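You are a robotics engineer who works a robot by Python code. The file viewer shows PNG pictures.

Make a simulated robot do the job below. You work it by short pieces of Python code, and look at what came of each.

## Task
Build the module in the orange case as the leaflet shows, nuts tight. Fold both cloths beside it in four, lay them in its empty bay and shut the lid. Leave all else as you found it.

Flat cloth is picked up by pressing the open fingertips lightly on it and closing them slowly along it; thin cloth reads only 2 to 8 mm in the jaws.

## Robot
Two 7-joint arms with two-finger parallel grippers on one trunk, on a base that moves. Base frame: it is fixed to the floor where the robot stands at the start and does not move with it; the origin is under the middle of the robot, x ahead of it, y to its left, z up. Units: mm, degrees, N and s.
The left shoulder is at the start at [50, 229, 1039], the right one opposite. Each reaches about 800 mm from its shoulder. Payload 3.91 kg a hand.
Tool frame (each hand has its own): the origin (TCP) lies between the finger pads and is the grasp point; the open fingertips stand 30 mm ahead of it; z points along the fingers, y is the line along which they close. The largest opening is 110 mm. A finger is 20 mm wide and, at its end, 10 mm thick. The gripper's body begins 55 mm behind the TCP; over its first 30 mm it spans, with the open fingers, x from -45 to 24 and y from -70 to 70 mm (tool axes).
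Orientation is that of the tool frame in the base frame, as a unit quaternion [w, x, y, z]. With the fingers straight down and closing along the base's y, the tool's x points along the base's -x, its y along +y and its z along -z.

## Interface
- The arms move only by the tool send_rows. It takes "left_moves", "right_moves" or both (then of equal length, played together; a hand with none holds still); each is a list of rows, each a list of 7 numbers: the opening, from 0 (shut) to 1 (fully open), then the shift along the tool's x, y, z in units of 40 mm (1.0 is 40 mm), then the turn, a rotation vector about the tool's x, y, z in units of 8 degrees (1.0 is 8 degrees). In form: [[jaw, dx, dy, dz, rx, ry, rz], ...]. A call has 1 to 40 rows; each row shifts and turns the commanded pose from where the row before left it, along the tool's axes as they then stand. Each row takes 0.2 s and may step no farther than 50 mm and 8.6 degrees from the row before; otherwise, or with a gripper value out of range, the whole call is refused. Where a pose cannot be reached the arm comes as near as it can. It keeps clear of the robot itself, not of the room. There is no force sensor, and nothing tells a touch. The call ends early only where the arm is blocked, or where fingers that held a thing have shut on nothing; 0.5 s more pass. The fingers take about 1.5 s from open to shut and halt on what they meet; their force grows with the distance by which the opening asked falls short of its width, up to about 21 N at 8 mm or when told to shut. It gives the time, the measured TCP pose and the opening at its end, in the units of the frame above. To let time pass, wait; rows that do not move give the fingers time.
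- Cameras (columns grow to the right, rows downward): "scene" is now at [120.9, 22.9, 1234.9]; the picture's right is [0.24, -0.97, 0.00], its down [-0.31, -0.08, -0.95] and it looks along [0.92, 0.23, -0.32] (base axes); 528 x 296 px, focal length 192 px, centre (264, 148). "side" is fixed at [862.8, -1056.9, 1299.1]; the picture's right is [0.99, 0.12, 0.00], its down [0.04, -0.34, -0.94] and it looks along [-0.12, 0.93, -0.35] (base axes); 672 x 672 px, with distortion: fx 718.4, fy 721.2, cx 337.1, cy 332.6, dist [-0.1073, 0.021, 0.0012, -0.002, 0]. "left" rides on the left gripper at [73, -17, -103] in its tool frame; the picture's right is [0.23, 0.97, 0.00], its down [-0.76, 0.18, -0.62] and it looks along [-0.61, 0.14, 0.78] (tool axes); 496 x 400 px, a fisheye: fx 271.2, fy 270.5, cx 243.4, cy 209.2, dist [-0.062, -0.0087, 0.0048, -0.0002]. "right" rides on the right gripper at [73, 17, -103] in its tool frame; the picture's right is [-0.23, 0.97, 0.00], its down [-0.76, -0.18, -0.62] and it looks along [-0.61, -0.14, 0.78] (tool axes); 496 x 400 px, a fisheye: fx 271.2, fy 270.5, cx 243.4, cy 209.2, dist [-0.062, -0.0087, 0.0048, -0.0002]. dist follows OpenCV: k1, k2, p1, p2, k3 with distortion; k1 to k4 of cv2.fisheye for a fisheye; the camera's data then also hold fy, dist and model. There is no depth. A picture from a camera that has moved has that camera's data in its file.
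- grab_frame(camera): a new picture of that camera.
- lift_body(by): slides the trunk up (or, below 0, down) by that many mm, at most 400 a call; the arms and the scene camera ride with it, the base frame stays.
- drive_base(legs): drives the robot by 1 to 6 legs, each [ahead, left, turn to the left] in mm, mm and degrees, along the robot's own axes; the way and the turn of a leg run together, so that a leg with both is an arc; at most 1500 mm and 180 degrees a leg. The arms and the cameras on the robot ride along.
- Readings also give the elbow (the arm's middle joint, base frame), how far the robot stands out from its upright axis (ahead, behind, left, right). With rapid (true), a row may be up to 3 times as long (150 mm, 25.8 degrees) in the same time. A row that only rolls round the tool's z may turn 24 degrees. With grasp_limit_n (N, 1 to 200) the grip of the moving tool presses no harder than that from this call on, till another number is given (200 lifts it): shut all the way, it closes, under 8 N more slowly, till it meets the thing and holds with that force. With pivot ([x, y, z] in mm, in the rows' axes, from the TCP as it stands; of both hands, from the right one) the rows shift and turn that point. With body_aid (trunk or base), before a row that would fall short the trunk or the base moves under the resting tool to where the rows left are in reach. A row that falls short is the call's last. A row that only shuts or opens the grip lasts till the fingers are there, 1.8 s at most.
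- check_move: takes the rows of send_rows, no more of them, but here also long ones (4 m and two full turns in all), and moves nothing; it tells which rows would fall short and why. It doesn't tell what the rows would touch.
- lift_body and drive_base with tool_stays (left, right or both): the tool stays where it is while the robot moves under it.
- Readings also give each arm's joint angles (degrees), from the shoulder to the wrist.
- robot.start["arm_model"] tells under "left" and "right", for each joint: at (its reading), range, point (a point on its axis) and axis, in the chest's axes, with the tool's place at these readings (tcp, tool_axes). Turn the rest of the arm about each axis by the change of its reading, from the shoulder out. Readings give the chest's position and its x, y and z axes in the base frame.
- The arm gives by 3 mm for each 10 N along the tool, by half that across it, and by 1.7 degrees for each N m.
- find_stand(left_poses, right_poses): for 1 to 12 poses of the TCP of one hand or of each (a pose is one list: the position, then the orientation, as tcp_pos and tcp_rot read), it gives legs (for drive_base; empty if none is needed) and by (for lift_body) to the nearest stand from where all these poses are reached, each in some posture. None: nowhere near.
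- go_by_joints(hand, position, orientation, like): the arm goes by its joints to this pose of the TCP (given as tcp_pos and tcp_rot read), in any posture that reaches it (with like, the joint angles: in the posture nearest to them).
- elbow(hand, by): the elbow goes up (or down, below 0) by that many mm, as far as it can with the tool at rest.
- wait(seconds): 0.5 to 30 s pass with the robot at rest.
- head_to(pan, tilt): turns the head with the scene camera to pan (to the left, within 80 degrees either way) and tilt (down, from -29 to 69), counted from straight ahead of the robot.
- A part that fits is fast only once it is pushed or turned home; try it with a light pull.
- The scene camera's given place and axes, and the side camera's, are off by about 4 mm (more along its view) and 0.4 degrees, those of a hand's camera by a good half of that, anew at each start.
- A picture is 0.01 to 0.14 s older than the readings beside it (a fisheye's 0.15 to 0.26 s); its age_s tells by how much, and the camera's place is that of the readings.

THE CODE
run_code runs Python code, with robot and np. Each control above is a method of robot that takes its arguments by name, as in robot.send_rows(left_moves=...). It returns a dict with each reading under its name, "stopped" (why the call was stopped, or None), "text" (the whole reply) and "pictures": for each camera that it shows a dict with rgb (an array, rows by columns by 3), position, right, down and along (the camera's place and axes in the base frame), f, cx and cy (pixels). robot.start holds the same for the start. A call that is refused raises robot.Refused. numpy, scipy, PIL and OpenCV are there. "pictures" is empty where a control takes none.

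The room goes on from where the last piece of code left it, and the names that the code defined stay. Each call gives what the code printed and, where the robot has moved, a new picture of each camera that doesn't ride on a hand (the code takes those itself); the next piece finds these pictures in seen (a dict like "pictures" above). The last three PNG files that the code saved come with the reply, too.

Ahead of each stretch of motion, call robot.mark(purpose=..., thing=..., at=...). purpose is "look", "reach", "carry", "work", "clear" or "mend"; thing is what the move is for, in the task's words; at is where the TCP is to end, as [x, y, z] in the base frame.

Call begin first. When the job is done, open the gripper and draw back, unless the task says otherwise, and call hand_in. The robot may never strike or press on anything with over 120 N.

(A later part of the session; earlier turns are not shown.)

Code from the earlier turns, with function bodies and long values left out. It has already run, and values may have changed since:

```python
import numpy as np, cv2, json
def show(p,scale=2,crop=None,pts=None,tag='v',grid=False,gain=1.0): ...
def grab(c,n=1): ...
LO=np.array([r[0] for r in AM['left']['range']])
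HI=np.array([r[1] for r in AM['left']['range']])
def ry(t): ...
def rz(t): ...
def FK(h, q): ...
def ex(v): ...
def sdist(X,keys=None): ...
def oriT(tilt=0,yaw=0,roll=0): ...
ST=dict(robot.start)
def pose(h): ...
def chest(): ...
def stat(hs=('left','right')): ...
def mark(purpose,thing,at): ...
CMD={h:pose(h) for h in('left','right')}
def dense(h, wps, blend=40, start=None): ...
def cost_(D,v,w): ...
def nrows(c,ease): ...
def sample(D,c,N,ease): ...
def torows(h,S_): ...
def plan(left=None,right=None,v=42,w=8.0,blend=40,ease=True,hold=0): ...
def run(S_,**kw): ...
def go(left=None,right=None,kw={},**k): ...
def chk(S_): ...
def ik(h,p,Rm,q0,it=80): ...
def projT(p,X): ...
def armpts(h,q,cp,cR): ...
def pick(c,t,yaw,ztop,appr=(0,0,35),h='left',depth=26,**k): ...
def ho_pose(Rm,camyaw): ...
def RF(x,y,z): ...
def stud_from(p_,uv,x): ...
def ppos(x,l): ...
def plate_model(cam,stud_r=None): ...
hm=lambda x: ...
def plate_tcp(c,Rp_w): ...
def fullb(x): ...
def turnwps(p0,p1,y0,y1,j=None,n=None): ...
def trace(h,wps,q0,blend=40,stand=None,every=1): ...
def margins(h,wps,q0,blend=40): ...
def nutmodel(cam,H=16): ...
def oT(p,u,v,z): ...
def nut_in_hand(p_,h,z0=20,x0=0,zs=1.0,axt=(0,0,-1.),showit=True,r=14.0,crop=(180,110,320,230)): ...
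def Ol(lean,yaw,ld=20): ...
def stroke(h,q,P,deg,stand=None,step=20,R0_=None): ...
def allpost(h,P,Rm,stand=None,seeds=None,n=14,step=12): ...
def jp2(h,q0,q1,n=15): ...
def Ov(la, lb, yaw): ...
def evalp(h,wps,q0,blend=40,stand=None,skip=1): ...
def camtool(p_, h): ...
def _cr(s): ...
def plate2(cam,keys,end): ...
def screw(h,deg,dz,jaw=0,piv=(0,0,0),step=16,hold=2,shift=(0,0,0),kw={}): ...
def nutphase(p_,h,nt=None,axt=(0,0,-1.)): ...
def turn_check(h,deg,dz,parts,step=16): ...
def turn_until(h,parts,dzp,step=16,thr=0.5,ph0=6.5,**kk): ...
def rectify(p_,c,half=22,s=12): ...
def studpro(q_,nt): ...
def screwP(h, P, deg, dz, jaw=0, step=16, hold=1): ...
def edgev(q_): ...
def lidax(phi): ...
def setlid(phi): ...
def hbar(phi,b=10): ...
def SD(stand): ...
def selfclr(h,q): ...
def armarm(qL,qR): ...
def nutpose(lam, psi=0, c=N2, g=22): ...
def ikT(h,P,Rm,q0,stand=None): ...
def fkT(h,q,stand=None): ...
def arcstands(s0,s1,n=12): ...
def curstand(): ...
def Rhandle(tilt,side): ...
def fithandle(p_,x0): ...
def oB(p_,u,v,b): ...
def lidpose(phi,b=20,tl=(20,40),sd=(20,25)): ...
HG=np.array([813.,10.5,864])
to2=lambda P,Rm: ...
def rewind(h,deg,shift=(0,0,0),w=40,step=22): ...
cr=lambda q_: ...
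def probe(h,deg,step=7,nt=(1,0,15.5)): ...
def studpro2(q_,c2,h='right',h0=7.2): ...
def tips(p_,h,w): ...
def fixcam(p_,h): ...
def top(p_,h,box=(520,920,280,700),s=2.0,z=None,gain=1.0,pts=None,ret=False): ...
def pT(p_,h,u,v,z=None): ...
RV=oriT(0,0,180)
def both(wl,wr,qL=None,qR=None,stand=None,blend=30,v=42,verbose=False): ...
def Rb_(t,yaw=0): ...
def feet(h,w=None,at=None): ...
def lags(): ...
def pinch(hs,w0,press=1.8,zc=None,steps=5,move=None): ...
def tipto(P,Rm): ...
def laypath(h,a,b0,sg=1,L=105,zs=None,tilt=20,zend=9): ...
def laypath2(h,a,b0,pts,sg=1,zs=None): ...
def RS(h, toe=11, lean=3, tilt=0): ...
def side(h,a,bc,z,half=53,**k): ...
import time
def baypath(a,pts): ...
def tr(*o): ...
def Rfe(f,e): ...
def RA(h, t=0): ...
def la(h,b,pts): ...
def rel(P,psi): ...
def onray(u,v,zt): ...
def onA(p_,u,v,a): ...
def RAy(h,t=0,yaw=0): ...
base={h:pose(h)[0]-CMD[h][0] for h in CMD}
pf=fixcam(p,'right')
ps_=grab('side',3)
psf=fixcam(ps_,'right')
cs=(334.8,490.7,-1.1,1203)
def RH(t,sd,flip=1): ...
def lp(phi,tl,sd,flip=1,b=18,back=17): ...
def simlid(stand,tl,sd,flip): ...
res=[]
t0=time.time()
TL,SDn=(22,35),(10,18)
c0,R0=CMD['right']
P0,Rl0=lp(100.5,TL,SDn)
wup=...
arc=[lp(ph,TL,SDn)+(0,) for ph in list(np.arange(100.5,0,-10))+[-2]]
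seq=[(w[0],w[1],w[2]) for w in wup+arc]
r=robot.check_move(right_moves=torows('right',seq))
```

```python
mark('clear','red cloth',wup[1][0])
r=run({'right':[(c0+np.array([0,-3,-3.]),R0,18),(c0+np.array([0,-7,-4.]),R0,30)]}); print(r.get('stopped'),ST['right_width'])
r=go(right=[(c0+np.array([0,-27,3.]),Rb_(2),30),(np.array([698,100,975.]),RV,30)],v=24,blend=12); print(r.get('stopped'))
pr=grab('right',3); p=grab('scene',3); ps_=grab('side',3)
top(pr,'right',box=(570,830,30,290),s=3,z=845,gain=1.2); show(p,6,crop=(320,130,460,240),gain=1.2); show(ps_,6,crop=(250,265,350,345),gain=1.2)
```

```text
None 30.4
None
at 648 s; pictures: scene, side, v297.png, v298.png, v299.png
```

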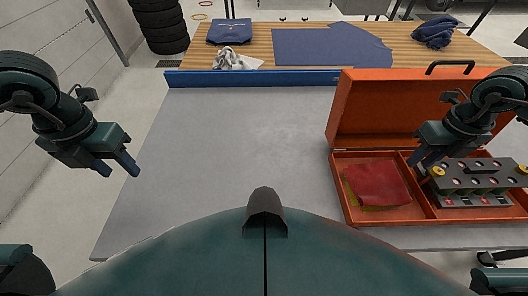

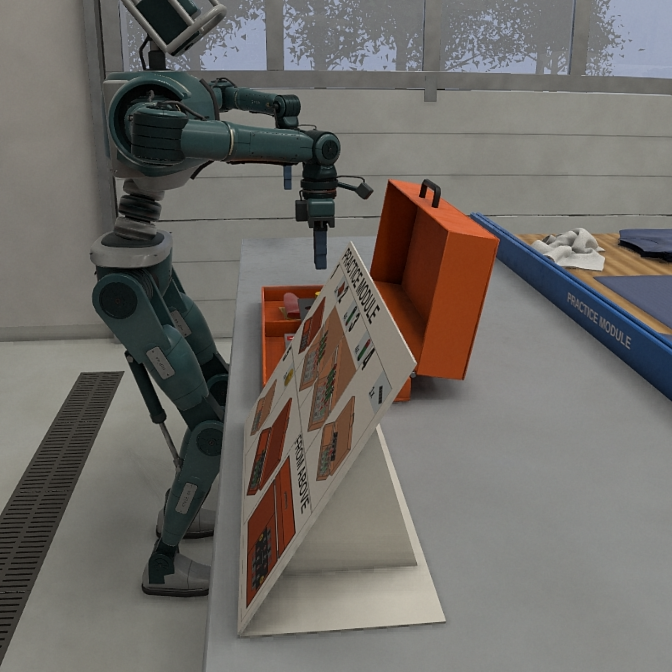

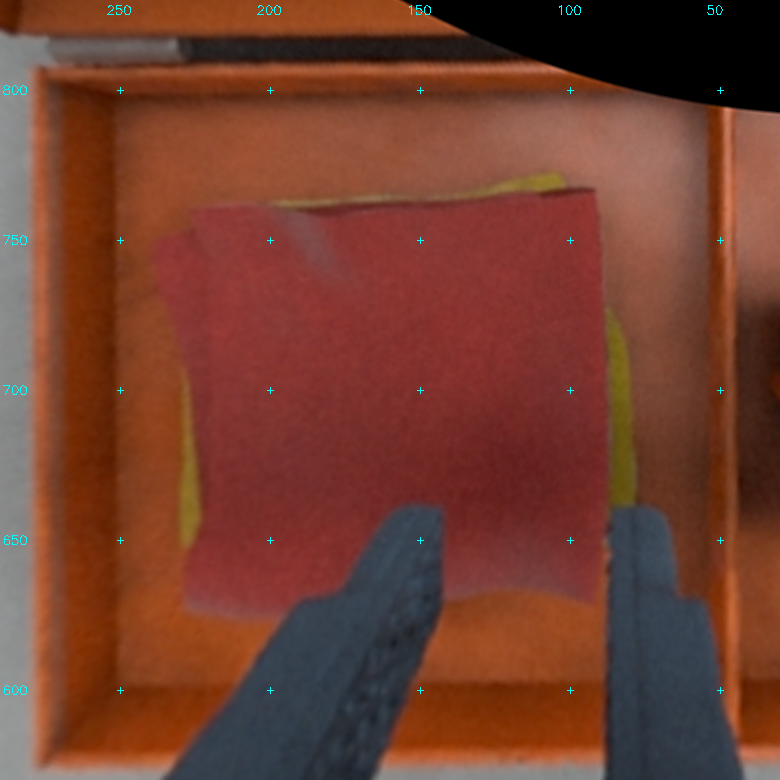

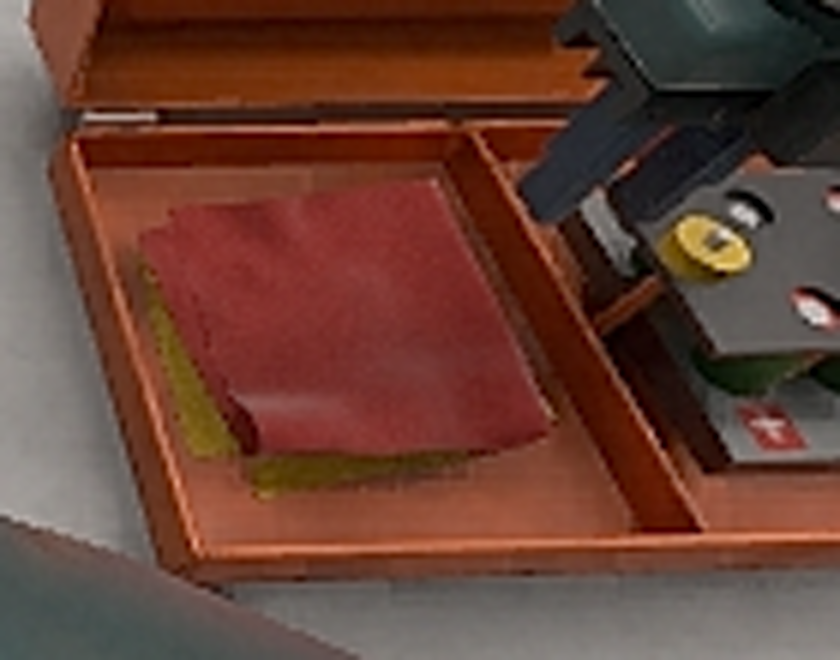

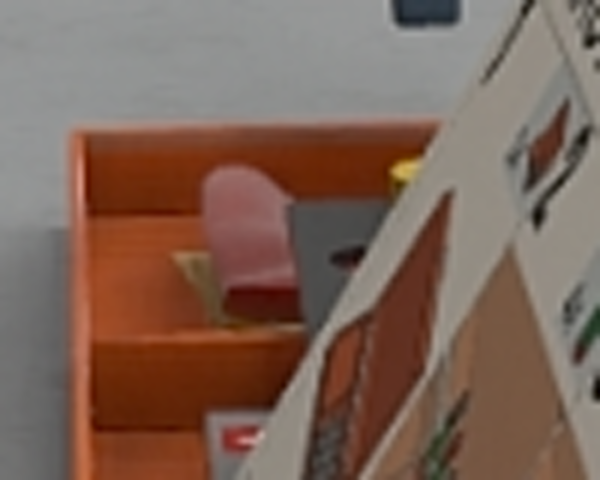

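```python
pf=fixcam(p,'right'); psf=fixcam(ps_,'right')
print('loop top',tr((pf,360.8,196.0),(psf,289.7,292.5)))
print('near right corner',tr((pf,411.5,201),(psf,287.5,313)))
print('yellow corner',tr((pf,362.5,212.3),(psf,278.5,307)))
show(pr,2,gain=1.2); show(p,6,crop=(400,140,528,230),gain=1.3)
```

```text
loop top (array([655., 224., 858.]), [2.9, 2.9])
near right corner (array([643.,  93., 857.]), [0.2, 0.2])
yellow corner (array([627., 218., 828.]), [1.7, 1.7])
at 648 s; pictures: v300.png, v301.png
```

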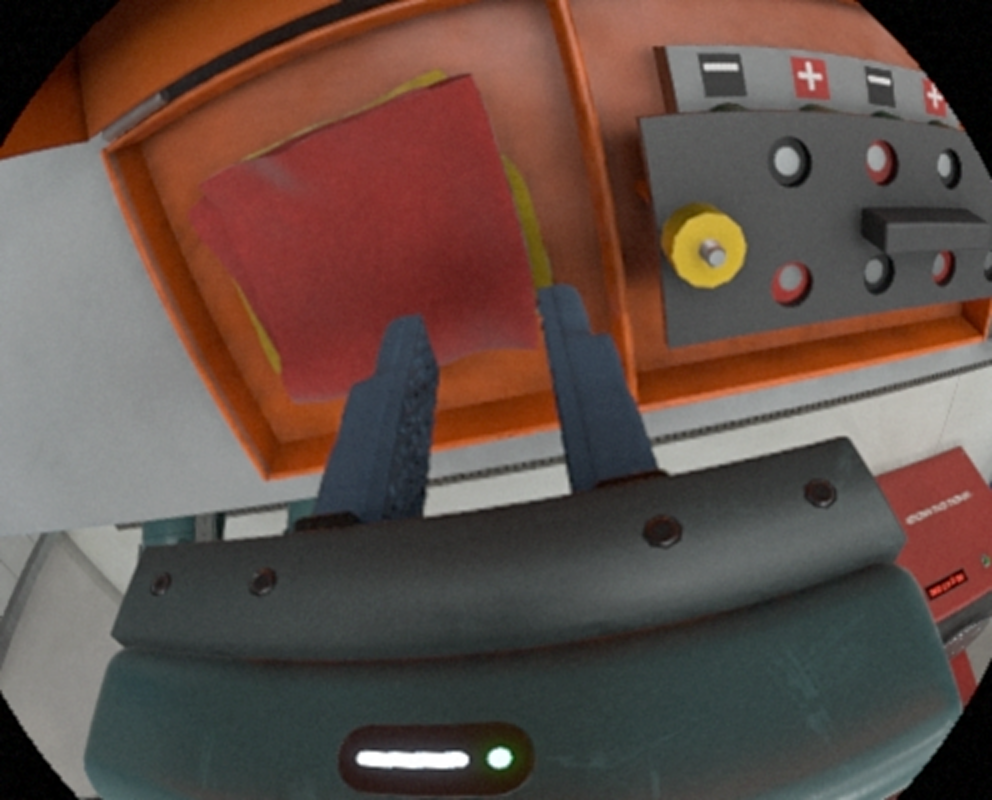

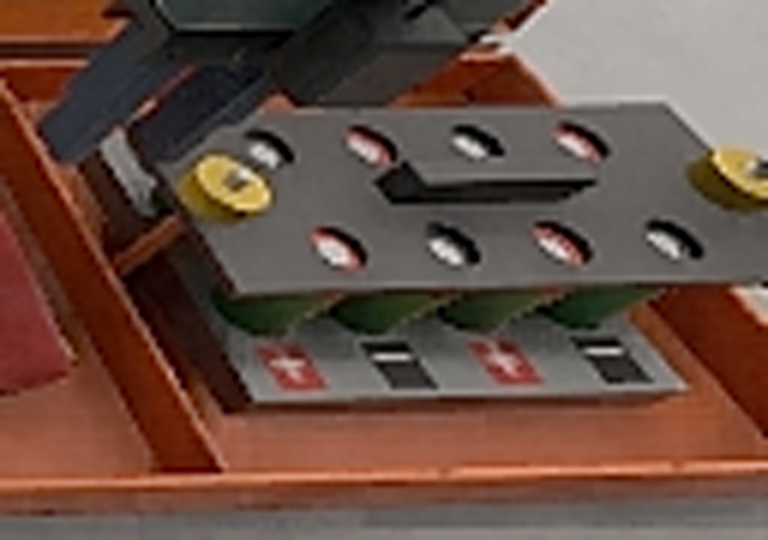

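```python
mark('reach','lid',P0)
r=go(right=wup[2:],v=42,blend=50); print(r.get('stopped')); stat(('right',)); base['right']=pose('right')[0]-CMD['right'][0]; print(base['right'])
pr=grab('right',3); prf=fixcam(pr,'right'); eu,ed=lidax(100.5); bar=np.array([np.r_[(HG+eu*255.7+ed*27)[0],b,(HG+eu*255.7+ed*27)[2]] for b in(-25,0,18,40,60)])
show(pr,2,gain=1.3,pts=projT(prf,bar),grid=20); print(bar[0])
ps_=grab('side',2); show(ps_,6,crop=(380,110,480,220),pts=projT(fixcam(ps_,'right'),np.vstack([bar,pose('right')[0]+pose('right')[1][:,2]*30])))
```

```text
None
t 651.1 chest [ 334.67  490.53 1202.4 ] hd -1.1 out [570.0, 300.0, 600.0, 570.0]
right [ 857.04    4.02 1182.5 ] w 30.4 z [ 37.  17. -91.] x [-7. 99. 16.] q [108.  67. -87.  70. -81.  89. -88.] elb [ 507.  -20. 1247.] clr 49 ('handle', 'finger')
[ 0.03 -0.26 -0.13]
[ 886.15  -25.   1110.5 ]
at 651 s; pictures: scene, side, v302.png, v303.png
```

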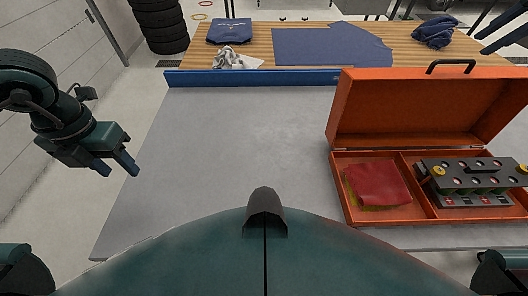

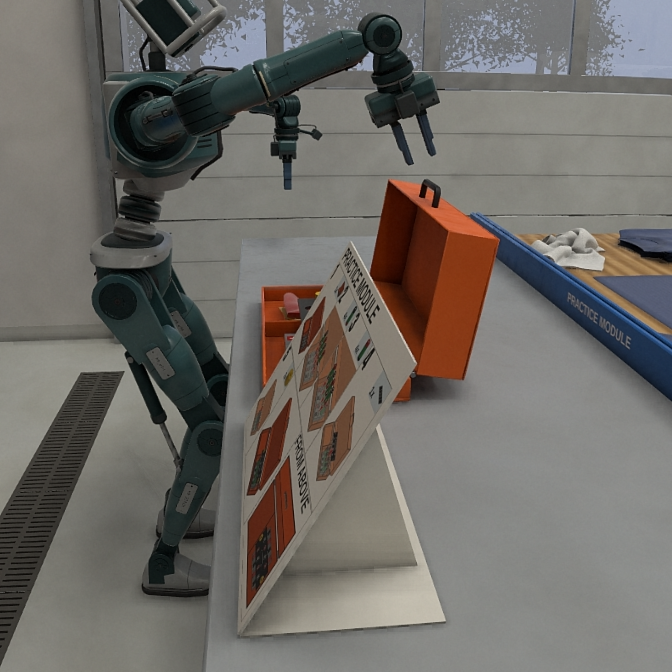

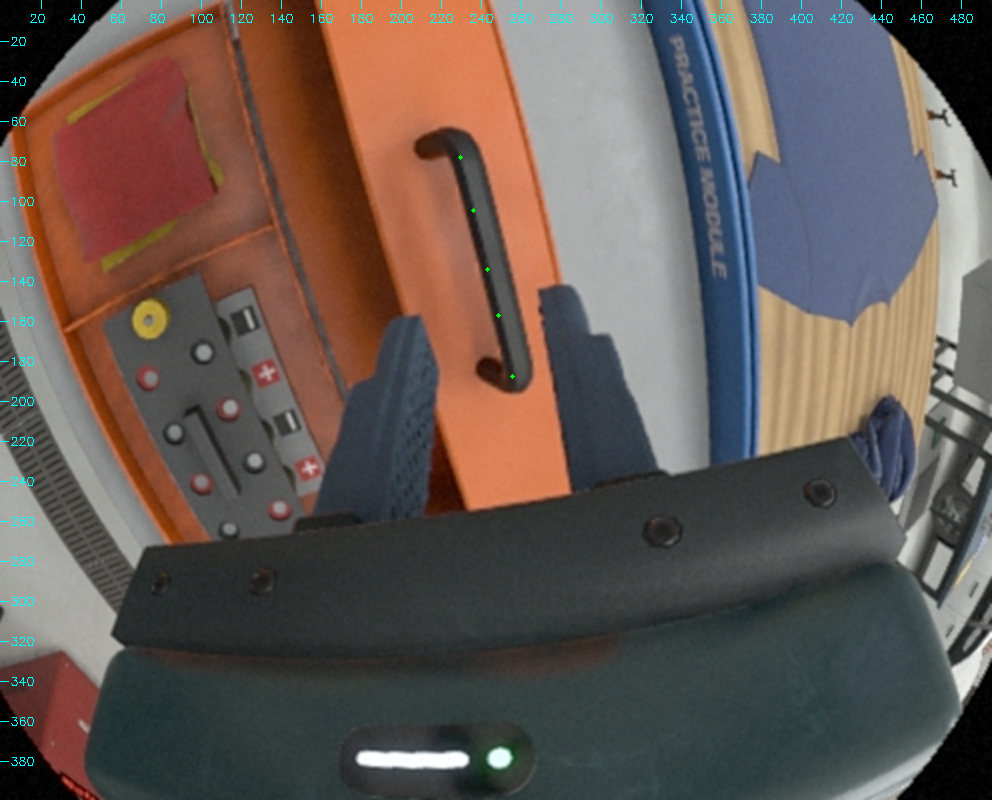

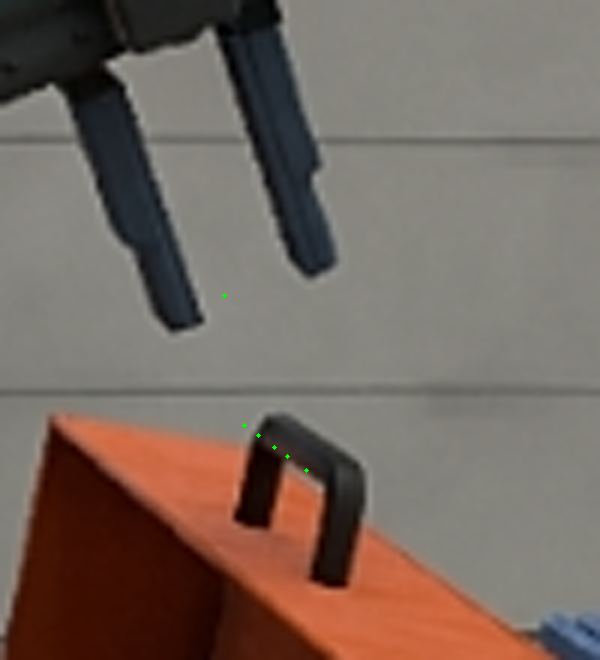

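```python
P0,Rl0=lp(101.2,TL,SDn)
mark('reach','lid',P0)
r=go(right=[(P0,Rl0,30)],v=20); print(r.get('stopped'))
r=run({'right':[(P0,Rl0,0)]}); print(r.get('stopped'),ST['right_width'],pose('right')[0]-CMD['right'][0])
if 7<ST['right_width']<16:
    mark('work','lid',lp(7,TL,SDn)[0])
    phs=[100,97.5]+list(np.arange(93.5,52,-5.2))
    r=run({'right':[lp(ph,TL,SDn)+(0,) for ph in phs+list(np.arange(phs[-1]-5.2,17,-5.2))+[13.5,9.5,7]]})
    print(r.get('stopped'),ST['right_width'],pose('right')[0]-CMD['right'][0]); setlid(7); stat(('right',))
pr=grab('right',2); show(pr,1.8,gain=1.3)
```

```text
None
None 11.9 [-0.33 -0.1  -0.22]
right off by [-0.6  -1.9   0.91] 0.8 deg
None 11.9 [-0.6  -1.9   0.91]
t 657.5 chest [ 334.46  490.07 1202.8 ] hd -1.1 out [420.0, 300.0, 590.0, 590.0]
right [552.8   11.01 936.3 ] w 11.9 z [ 54.  29. -79.] x [-16.  96.  24.] q [ 103.  138. -117.  122.  -78.   54. -121.] elb [ 168.   42. 1146.] clr 3 ('handle', 'finger')
at 658 s; pictures: scene, side, v304.png
```

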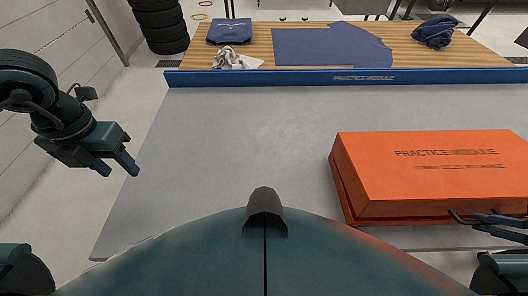

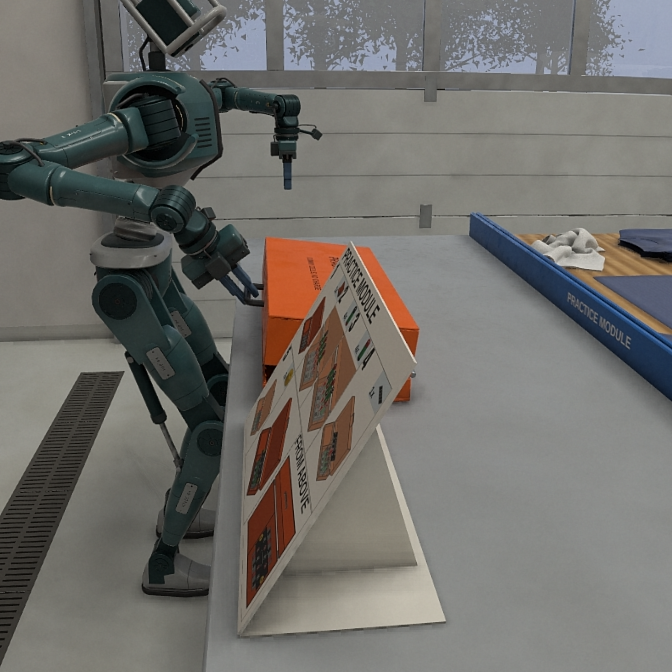

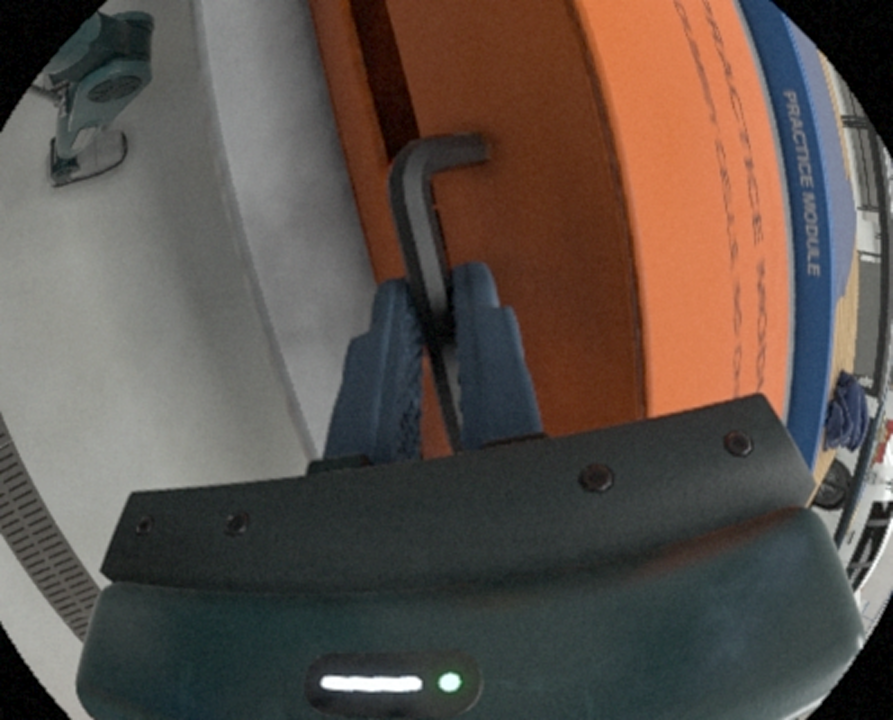

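```python
mark('work','lid',lp(0,TL,SDn)[0]); l7=pose('right')[0]-CMD['right'][0]
r=run({'right':[lp(ph,TL,SDn)+(0,) for ph in (5,3,1.3,0,-0.6)]})
print(r.get('stopped'),ST['right_width'],pose('right')[0]-CMD['right'][0],l7)
pr=grab('right',3); show(pr,2,gain=1.5)
p=grab('scene',3); show(p,5,crop=(320,120,528,250),gain=1.3)
ps_=grab('side',3); show(ps_,4,crop=(210,230,330,400),gain=1.3)
```

```text
right off by [-0.18 -1.77  4.55] 0.7 deg
None 11.9 [-0.18 -1.77  4.55] [-0.6  -1.9   0.91]
at 659 s; pictures: scene, side, v305.png, v306.png, v307.png
```

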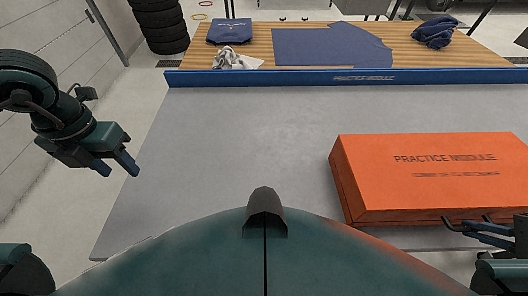

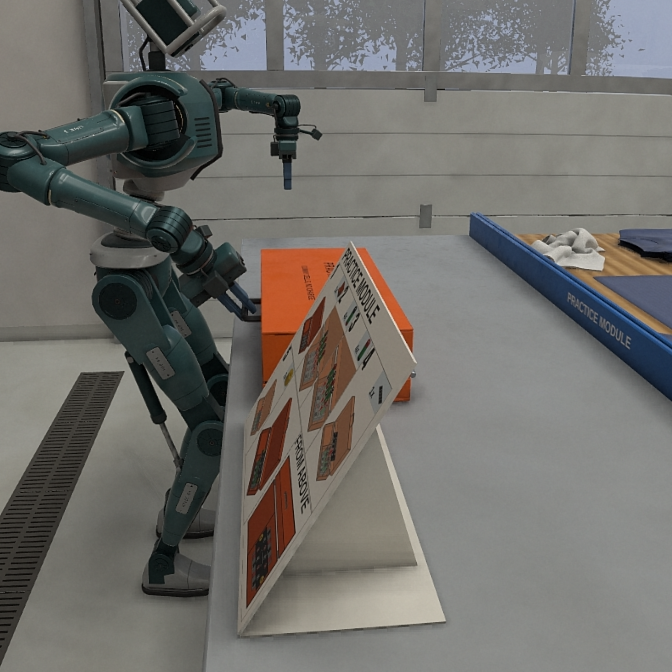

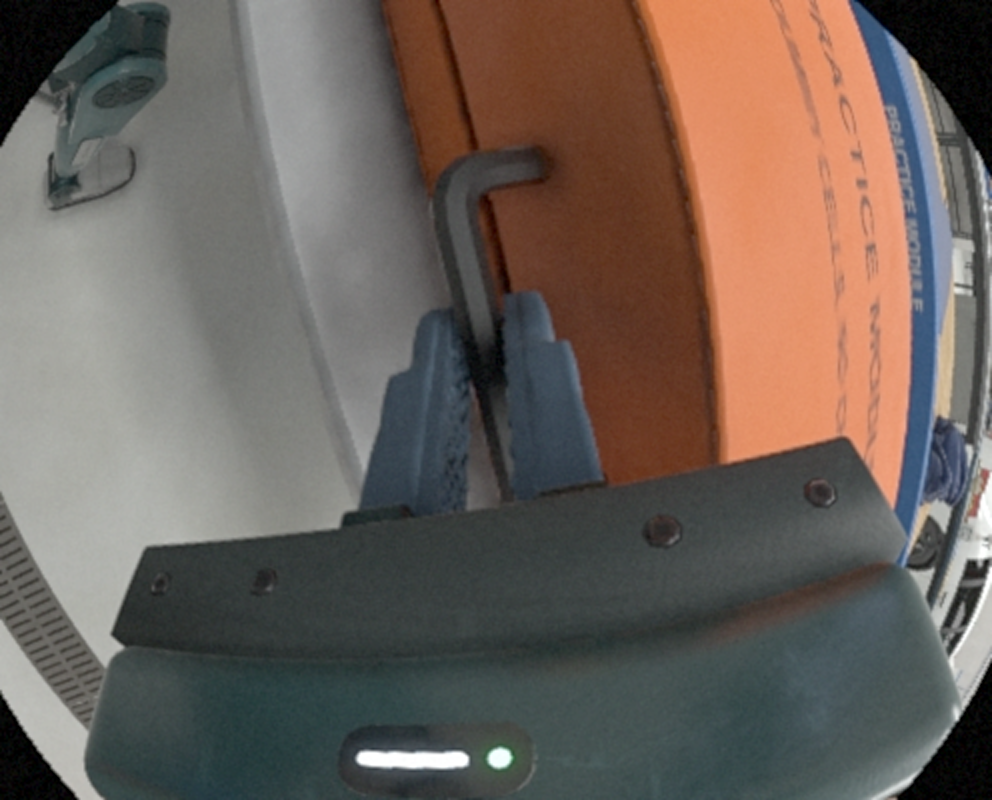

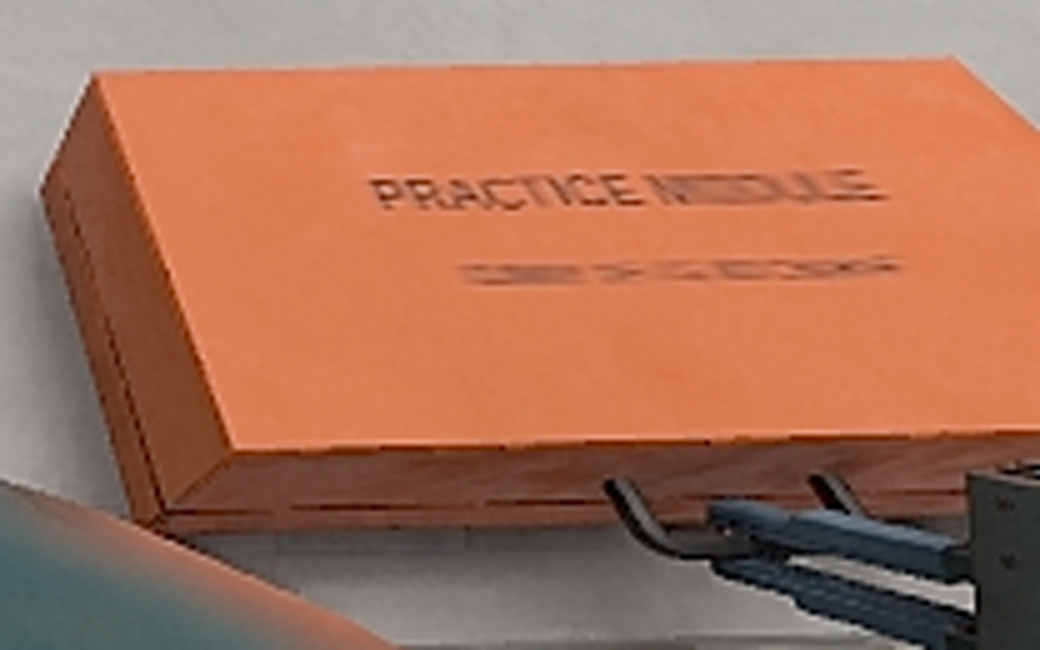

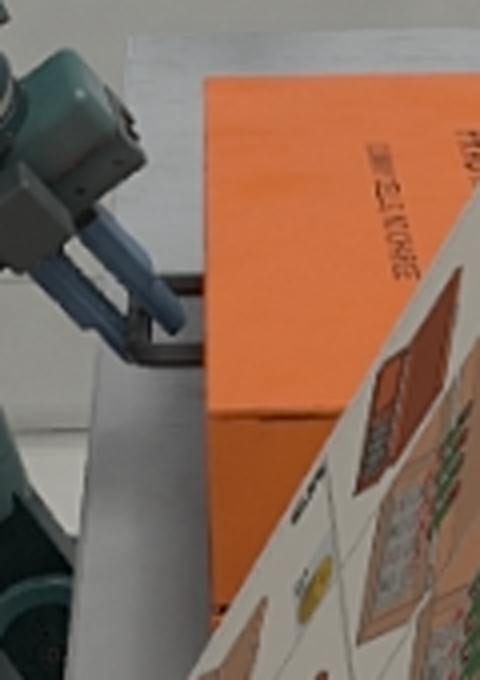

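```python
p=grab('scene',6); ps_=grab('side',6); pr=grab('right',6); pf=fixcam(p,'right'); psf=fixcam(ps_,'right'); prf=fixcam(pr,'right')
show(ps_,8,crop=(250,235,380,265),grid=10,gain=1.2); 
im=np.vstack([cv2.resize(p['rgb'][128:232,322:382],None,fx=8,fy=8,interpolation=cv2.INTER_CUBIC)]); im2=cv2.resize(pr['rgb'][0:104,190:260],None,fx=8,fy=8,interpolation=cv2.INTER_CUBIC)
show({'rgb':np.hstack([im,im2])},1,gain=1.7)
im3=cv2.resize(ps_['rgb'][365:410,255:285],None,fx=12,fy=12,interpolation=cv2.INTER_CUBIC); im4=cv2.resize(ps_['rgb'][365:410,385:425],None,fx=12,fy=12,interpolation=cv2.INTER_CUBIC); show({'rgb':np.hstack([im3,im4])},1,gain=1.5)
print(tr((pf,366.2,210.0),(psf,261,248.7)),tr((pf,338.6,134.2),(psf,367,248.5)))
```

```text
(array([593., 268., 941.]), [3.0, 3.0]) (array([818., 268., 934.]), [3.5, 3.5])
at 659 s; pictures: v308.png, v309.png, v310.png
```

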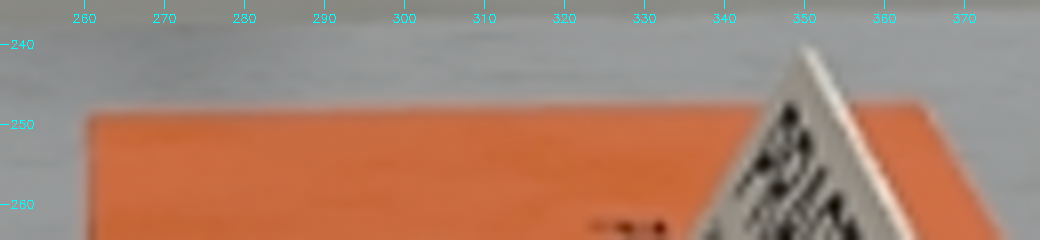

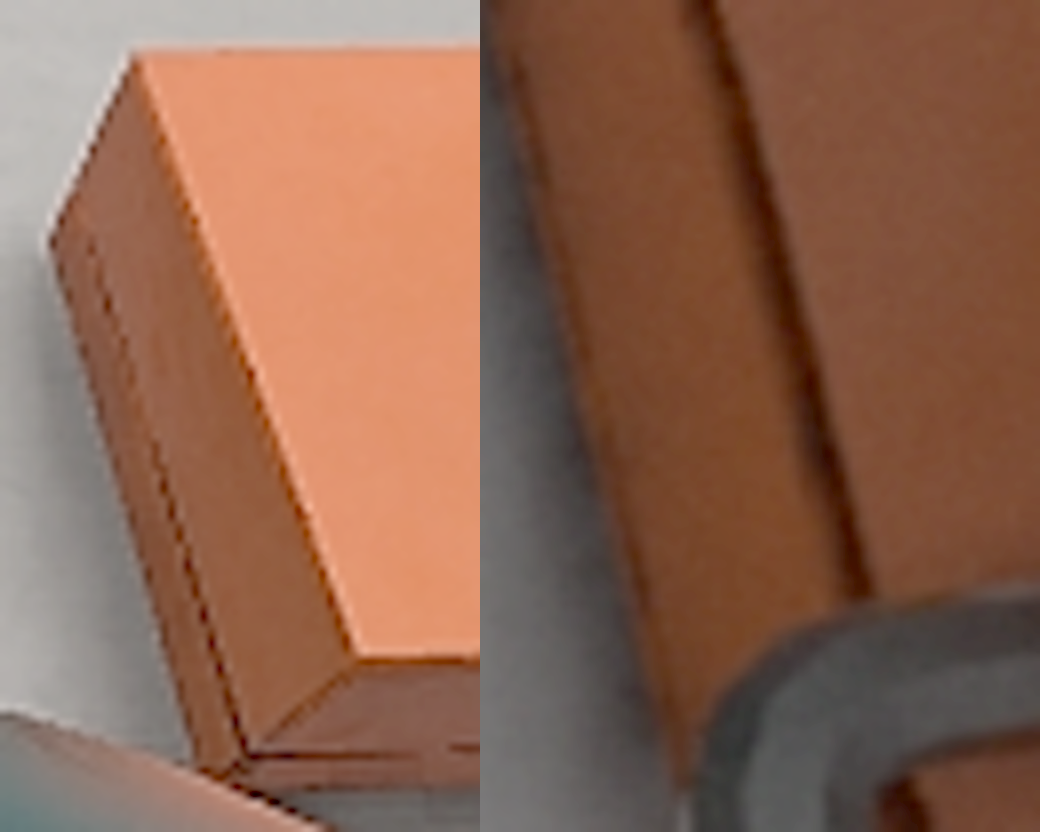

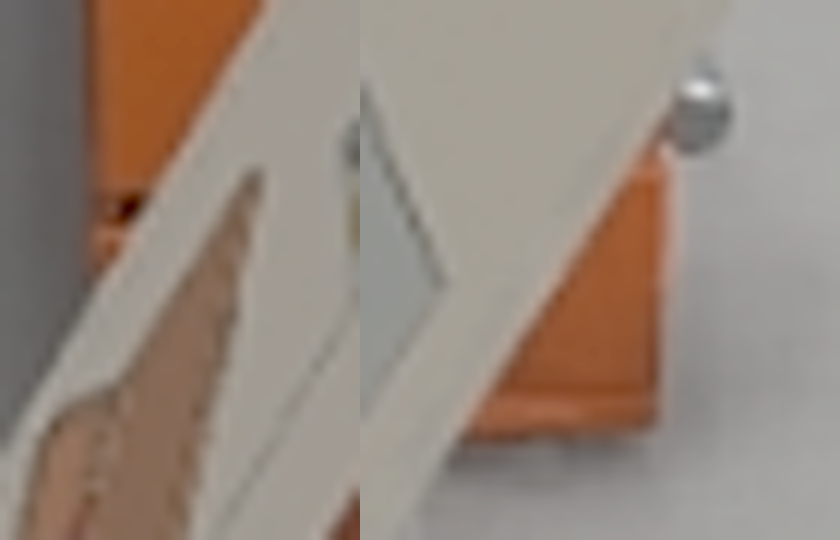

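```python
mark('work','lid',lp(-1.5,TL,SDn)[0]); z0=pose('right')[0].copy()
r=run({'right':[lp(ph,TL,SDn)+(0,) for ph in (-1.05,-1.5)]})
print(r.get('stopped'),ST['right_width'],'moved',pose('right')[0]-z0,'lag',pose('right')[0]-CMD['right'][0])
def seam():
    global p,ps_,pr
    p=grab('scene',4); ps_=grab('side',4); pr=grab('right',4)
    im=cv2.resize(p['rgb'][128:232,322:382],None,fx=6,fy=6,interpolation=cv2.INTER_CUBIC); im2=cv2.resize(pr['rgb'][0:104,190:260],None,fx=6,fy=6,interpolation=cv2.INTER_CUBIC); im3=cv2.resize(ps_['rgb'][358:410,255:285],None,fx=12,fy=12,interpolation=cv2.INTER_CUBIC)
    show({'rgb':np.hstack([im,im2,im3])},1,gain=1.6)
    g=ps_['rgb'][242:256,270:330].astype(float); k=(g[...,0]-g[...,2]).mean(1); k=(k-k[:3].mean())/(k[-3:].mean()-k[:3].mean()); print('lid top row',round(256-k.sum(),2))
g=ps_['rgb'][242:256,270:330].astype(float); k=(g[...,0]-g[...,2]).mean(1); k=(k-k[:3].mean())/(k[-3:].mean()-k[:3].mean()); print('before',round(256-k.sum(),2))
seam()
```

```text
right off by [-0.09 -2.1   6.3 ] 0.7 deg
None 11.9 moved [-0.28 -0.35 -2.3 ] lag [-0.09 -2.1   6.3 ]
before 248.71
lid top row 249.25
at 659 s; pictures: scene, side, v311.png
```

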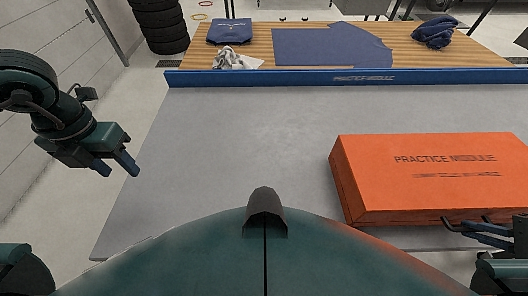

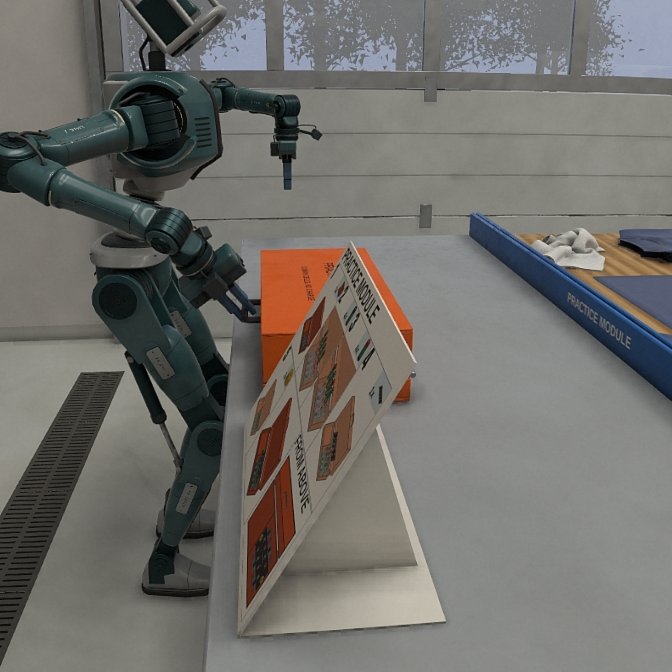

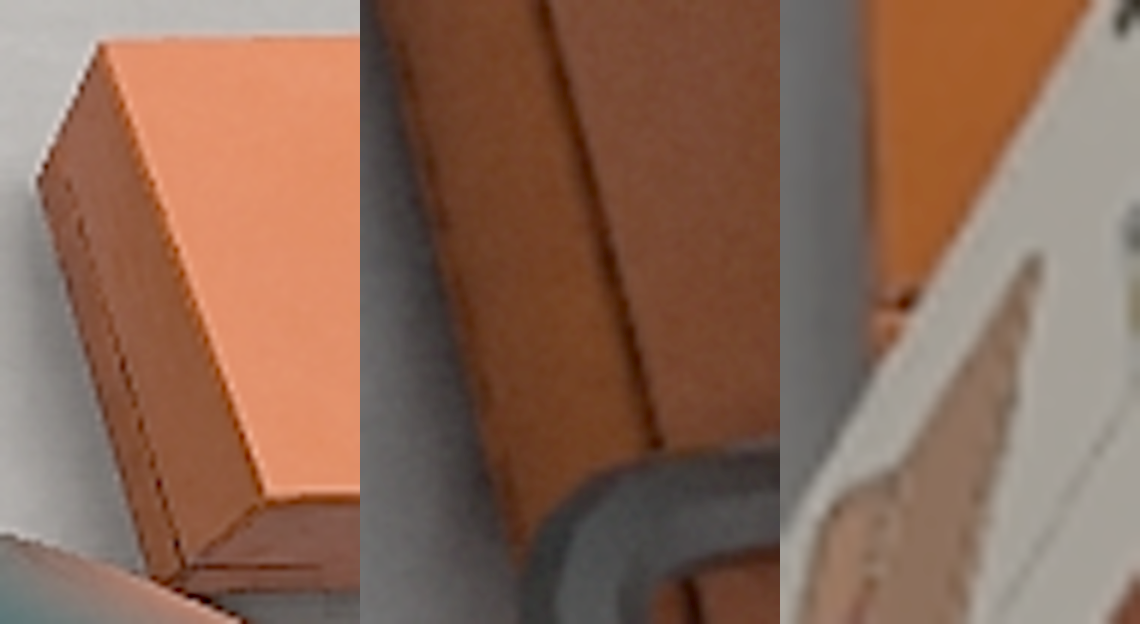

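```python
mark('work','lid',lp(-2.4,TL,SDn)[0]); z1=pose('right')[0].copy()
r=run({'right':[lp(ph,TL,SDn)+(0,) for ph in (-1.95,-2.4)]})
print(r.get('stopped'),ST['right_width'],'moved',pose('right')[0]-z1,'lag',pose('right')[0]-CMD['right'][0]); seam()
```

```text
right off by [ 0.12 -2.06 10.25] 0.8 deg
None 11.9 moved [-0.1   0.02 -0.1 ] lag [ 0.12 -2.06 10.25]
lid top row 249.26
at 660 s; pictures: scene, side, v312.png
```

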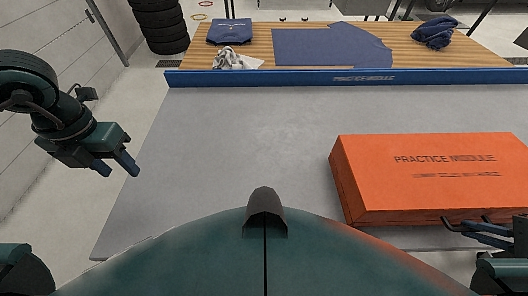

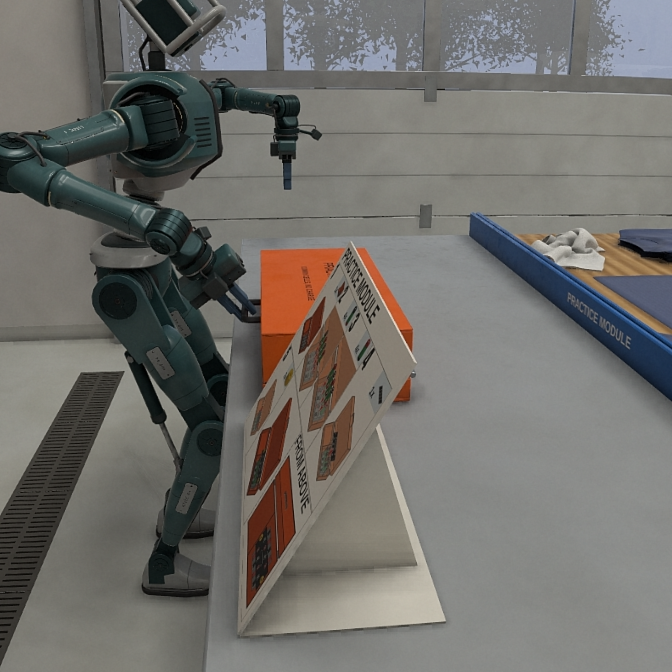

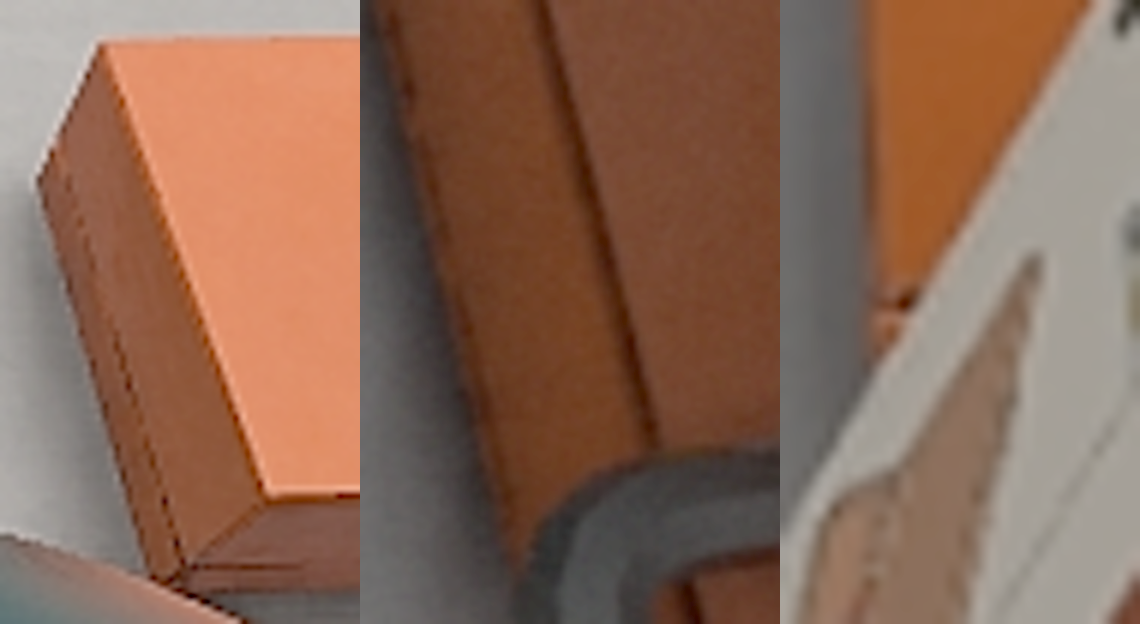

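```python
mark('work','lid',lp(0.2,TL,SDn)[0]); z2=pose('right')[0].copy()
r=run({'right':[lp(ph,TL,SDn)+(0,) for ph in (-1.0,0.2)]})
print(r.get('stopped'),ST['right_width'],'moved',pose('right')[0]-z2,'lag',pose('right')[0]-CMD['right'][0]); seam()
c0,R0=CMD['right']
wout=[(c0-R0[:,2]*45,R0,26),(np.array([560,-10,1050.]),RH(20,10),50),(np.array([600,90,1110.]),oriT(0,45,180),60)]
setlid(0); both(None,wout)
```

```text
right off by [-0.65 -2.18 -1.34] 0.3 deg
None 11.9 moved [ 0.29 -0.07  0.1 ] lag [-0.65 -2.18 -1.34]
lid top row 249.26
   left [ 116.   79. -116.  133.  -87.   86.   54.] {'e': 0.0, 'lim': 11.0, 'clr': (253, 'table', 20), 'self': 210.0}
   right [ 68. 100. -48. 130. -74. 102. -13.] {'e': 0.0, 'lim': 9.0, 'clr': (15, 'handle', 'finger'), 'self': 171.0}
   arms 286 rows 12
at 661 s; pictures: scene, side, v313.png
```

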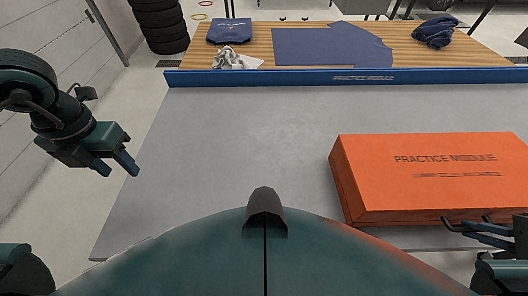

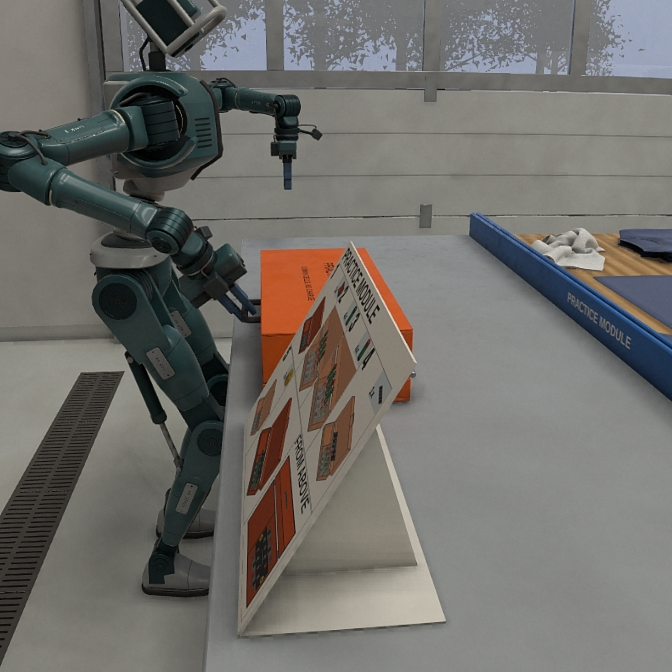

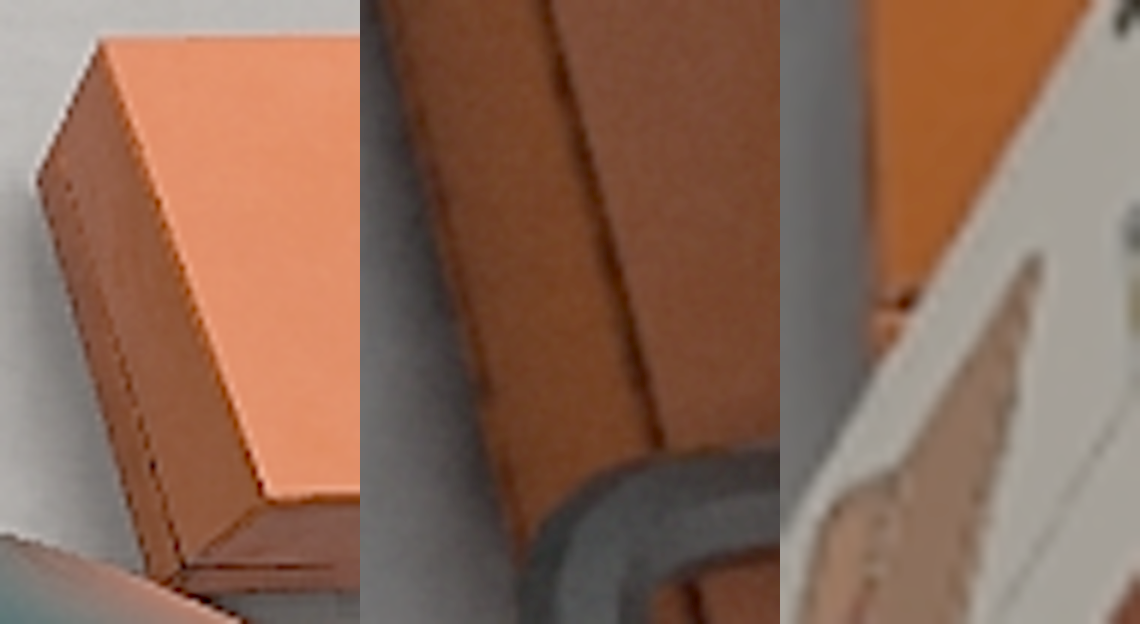

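```python
c1=pose('right')[0]+[0,1,0]
wout=[(c1-R0[:,2]*45,R0,26),(np.array([545,0,1090.]),RH(22,10),60)]
mark('clear','lid',wout[-1][0])
r=run({'right':[(c1,R0,26)]}); print(r.get('stopped'),ST['right_width'])
S_=plan(right=wout,v=34,blend=25); t_=chk(S_); print(t_)
if 'every row is in reach' in t_:
    r=run(S_); print(r.get('stopped')); stat()
seam(); show(p,4,crop=(300,90,528,260),gain=1.2); show(pr,1.8,gain=1.2)
```

```text
right off by [-1.09  0.07  1.2 ] 0.2 deg
None 25.7
every row is in reach
None
t 663.5 chest [ 334.91  490.68 1204.6 ] hd -1.1 out [420.0, 300.0, 600.0, 570.0]
left [ 659.92  789.53 1020.2 ] w 49.9 z [   0.   -0. -100.] x [100.   0.   0.] q [ 115.   79. -116.  133.  -87.   86.   54.] elb [ 466. 1018. 1229.] clr 253 ('table', 20)
right [ 544.54    0.77 1091.1 ] w 60.8 z [ 37.  17. -91.] x [-6. 98. 16.] q [  81.  134.  -74.  126.  -66.   74. -101.] elb [ 181.   26. 1242.] clr 136 ('lid', 'finger')
lid top row 249.26
at 664 s; pictures: scene, side, v314.png, v315.png, v316.png
```

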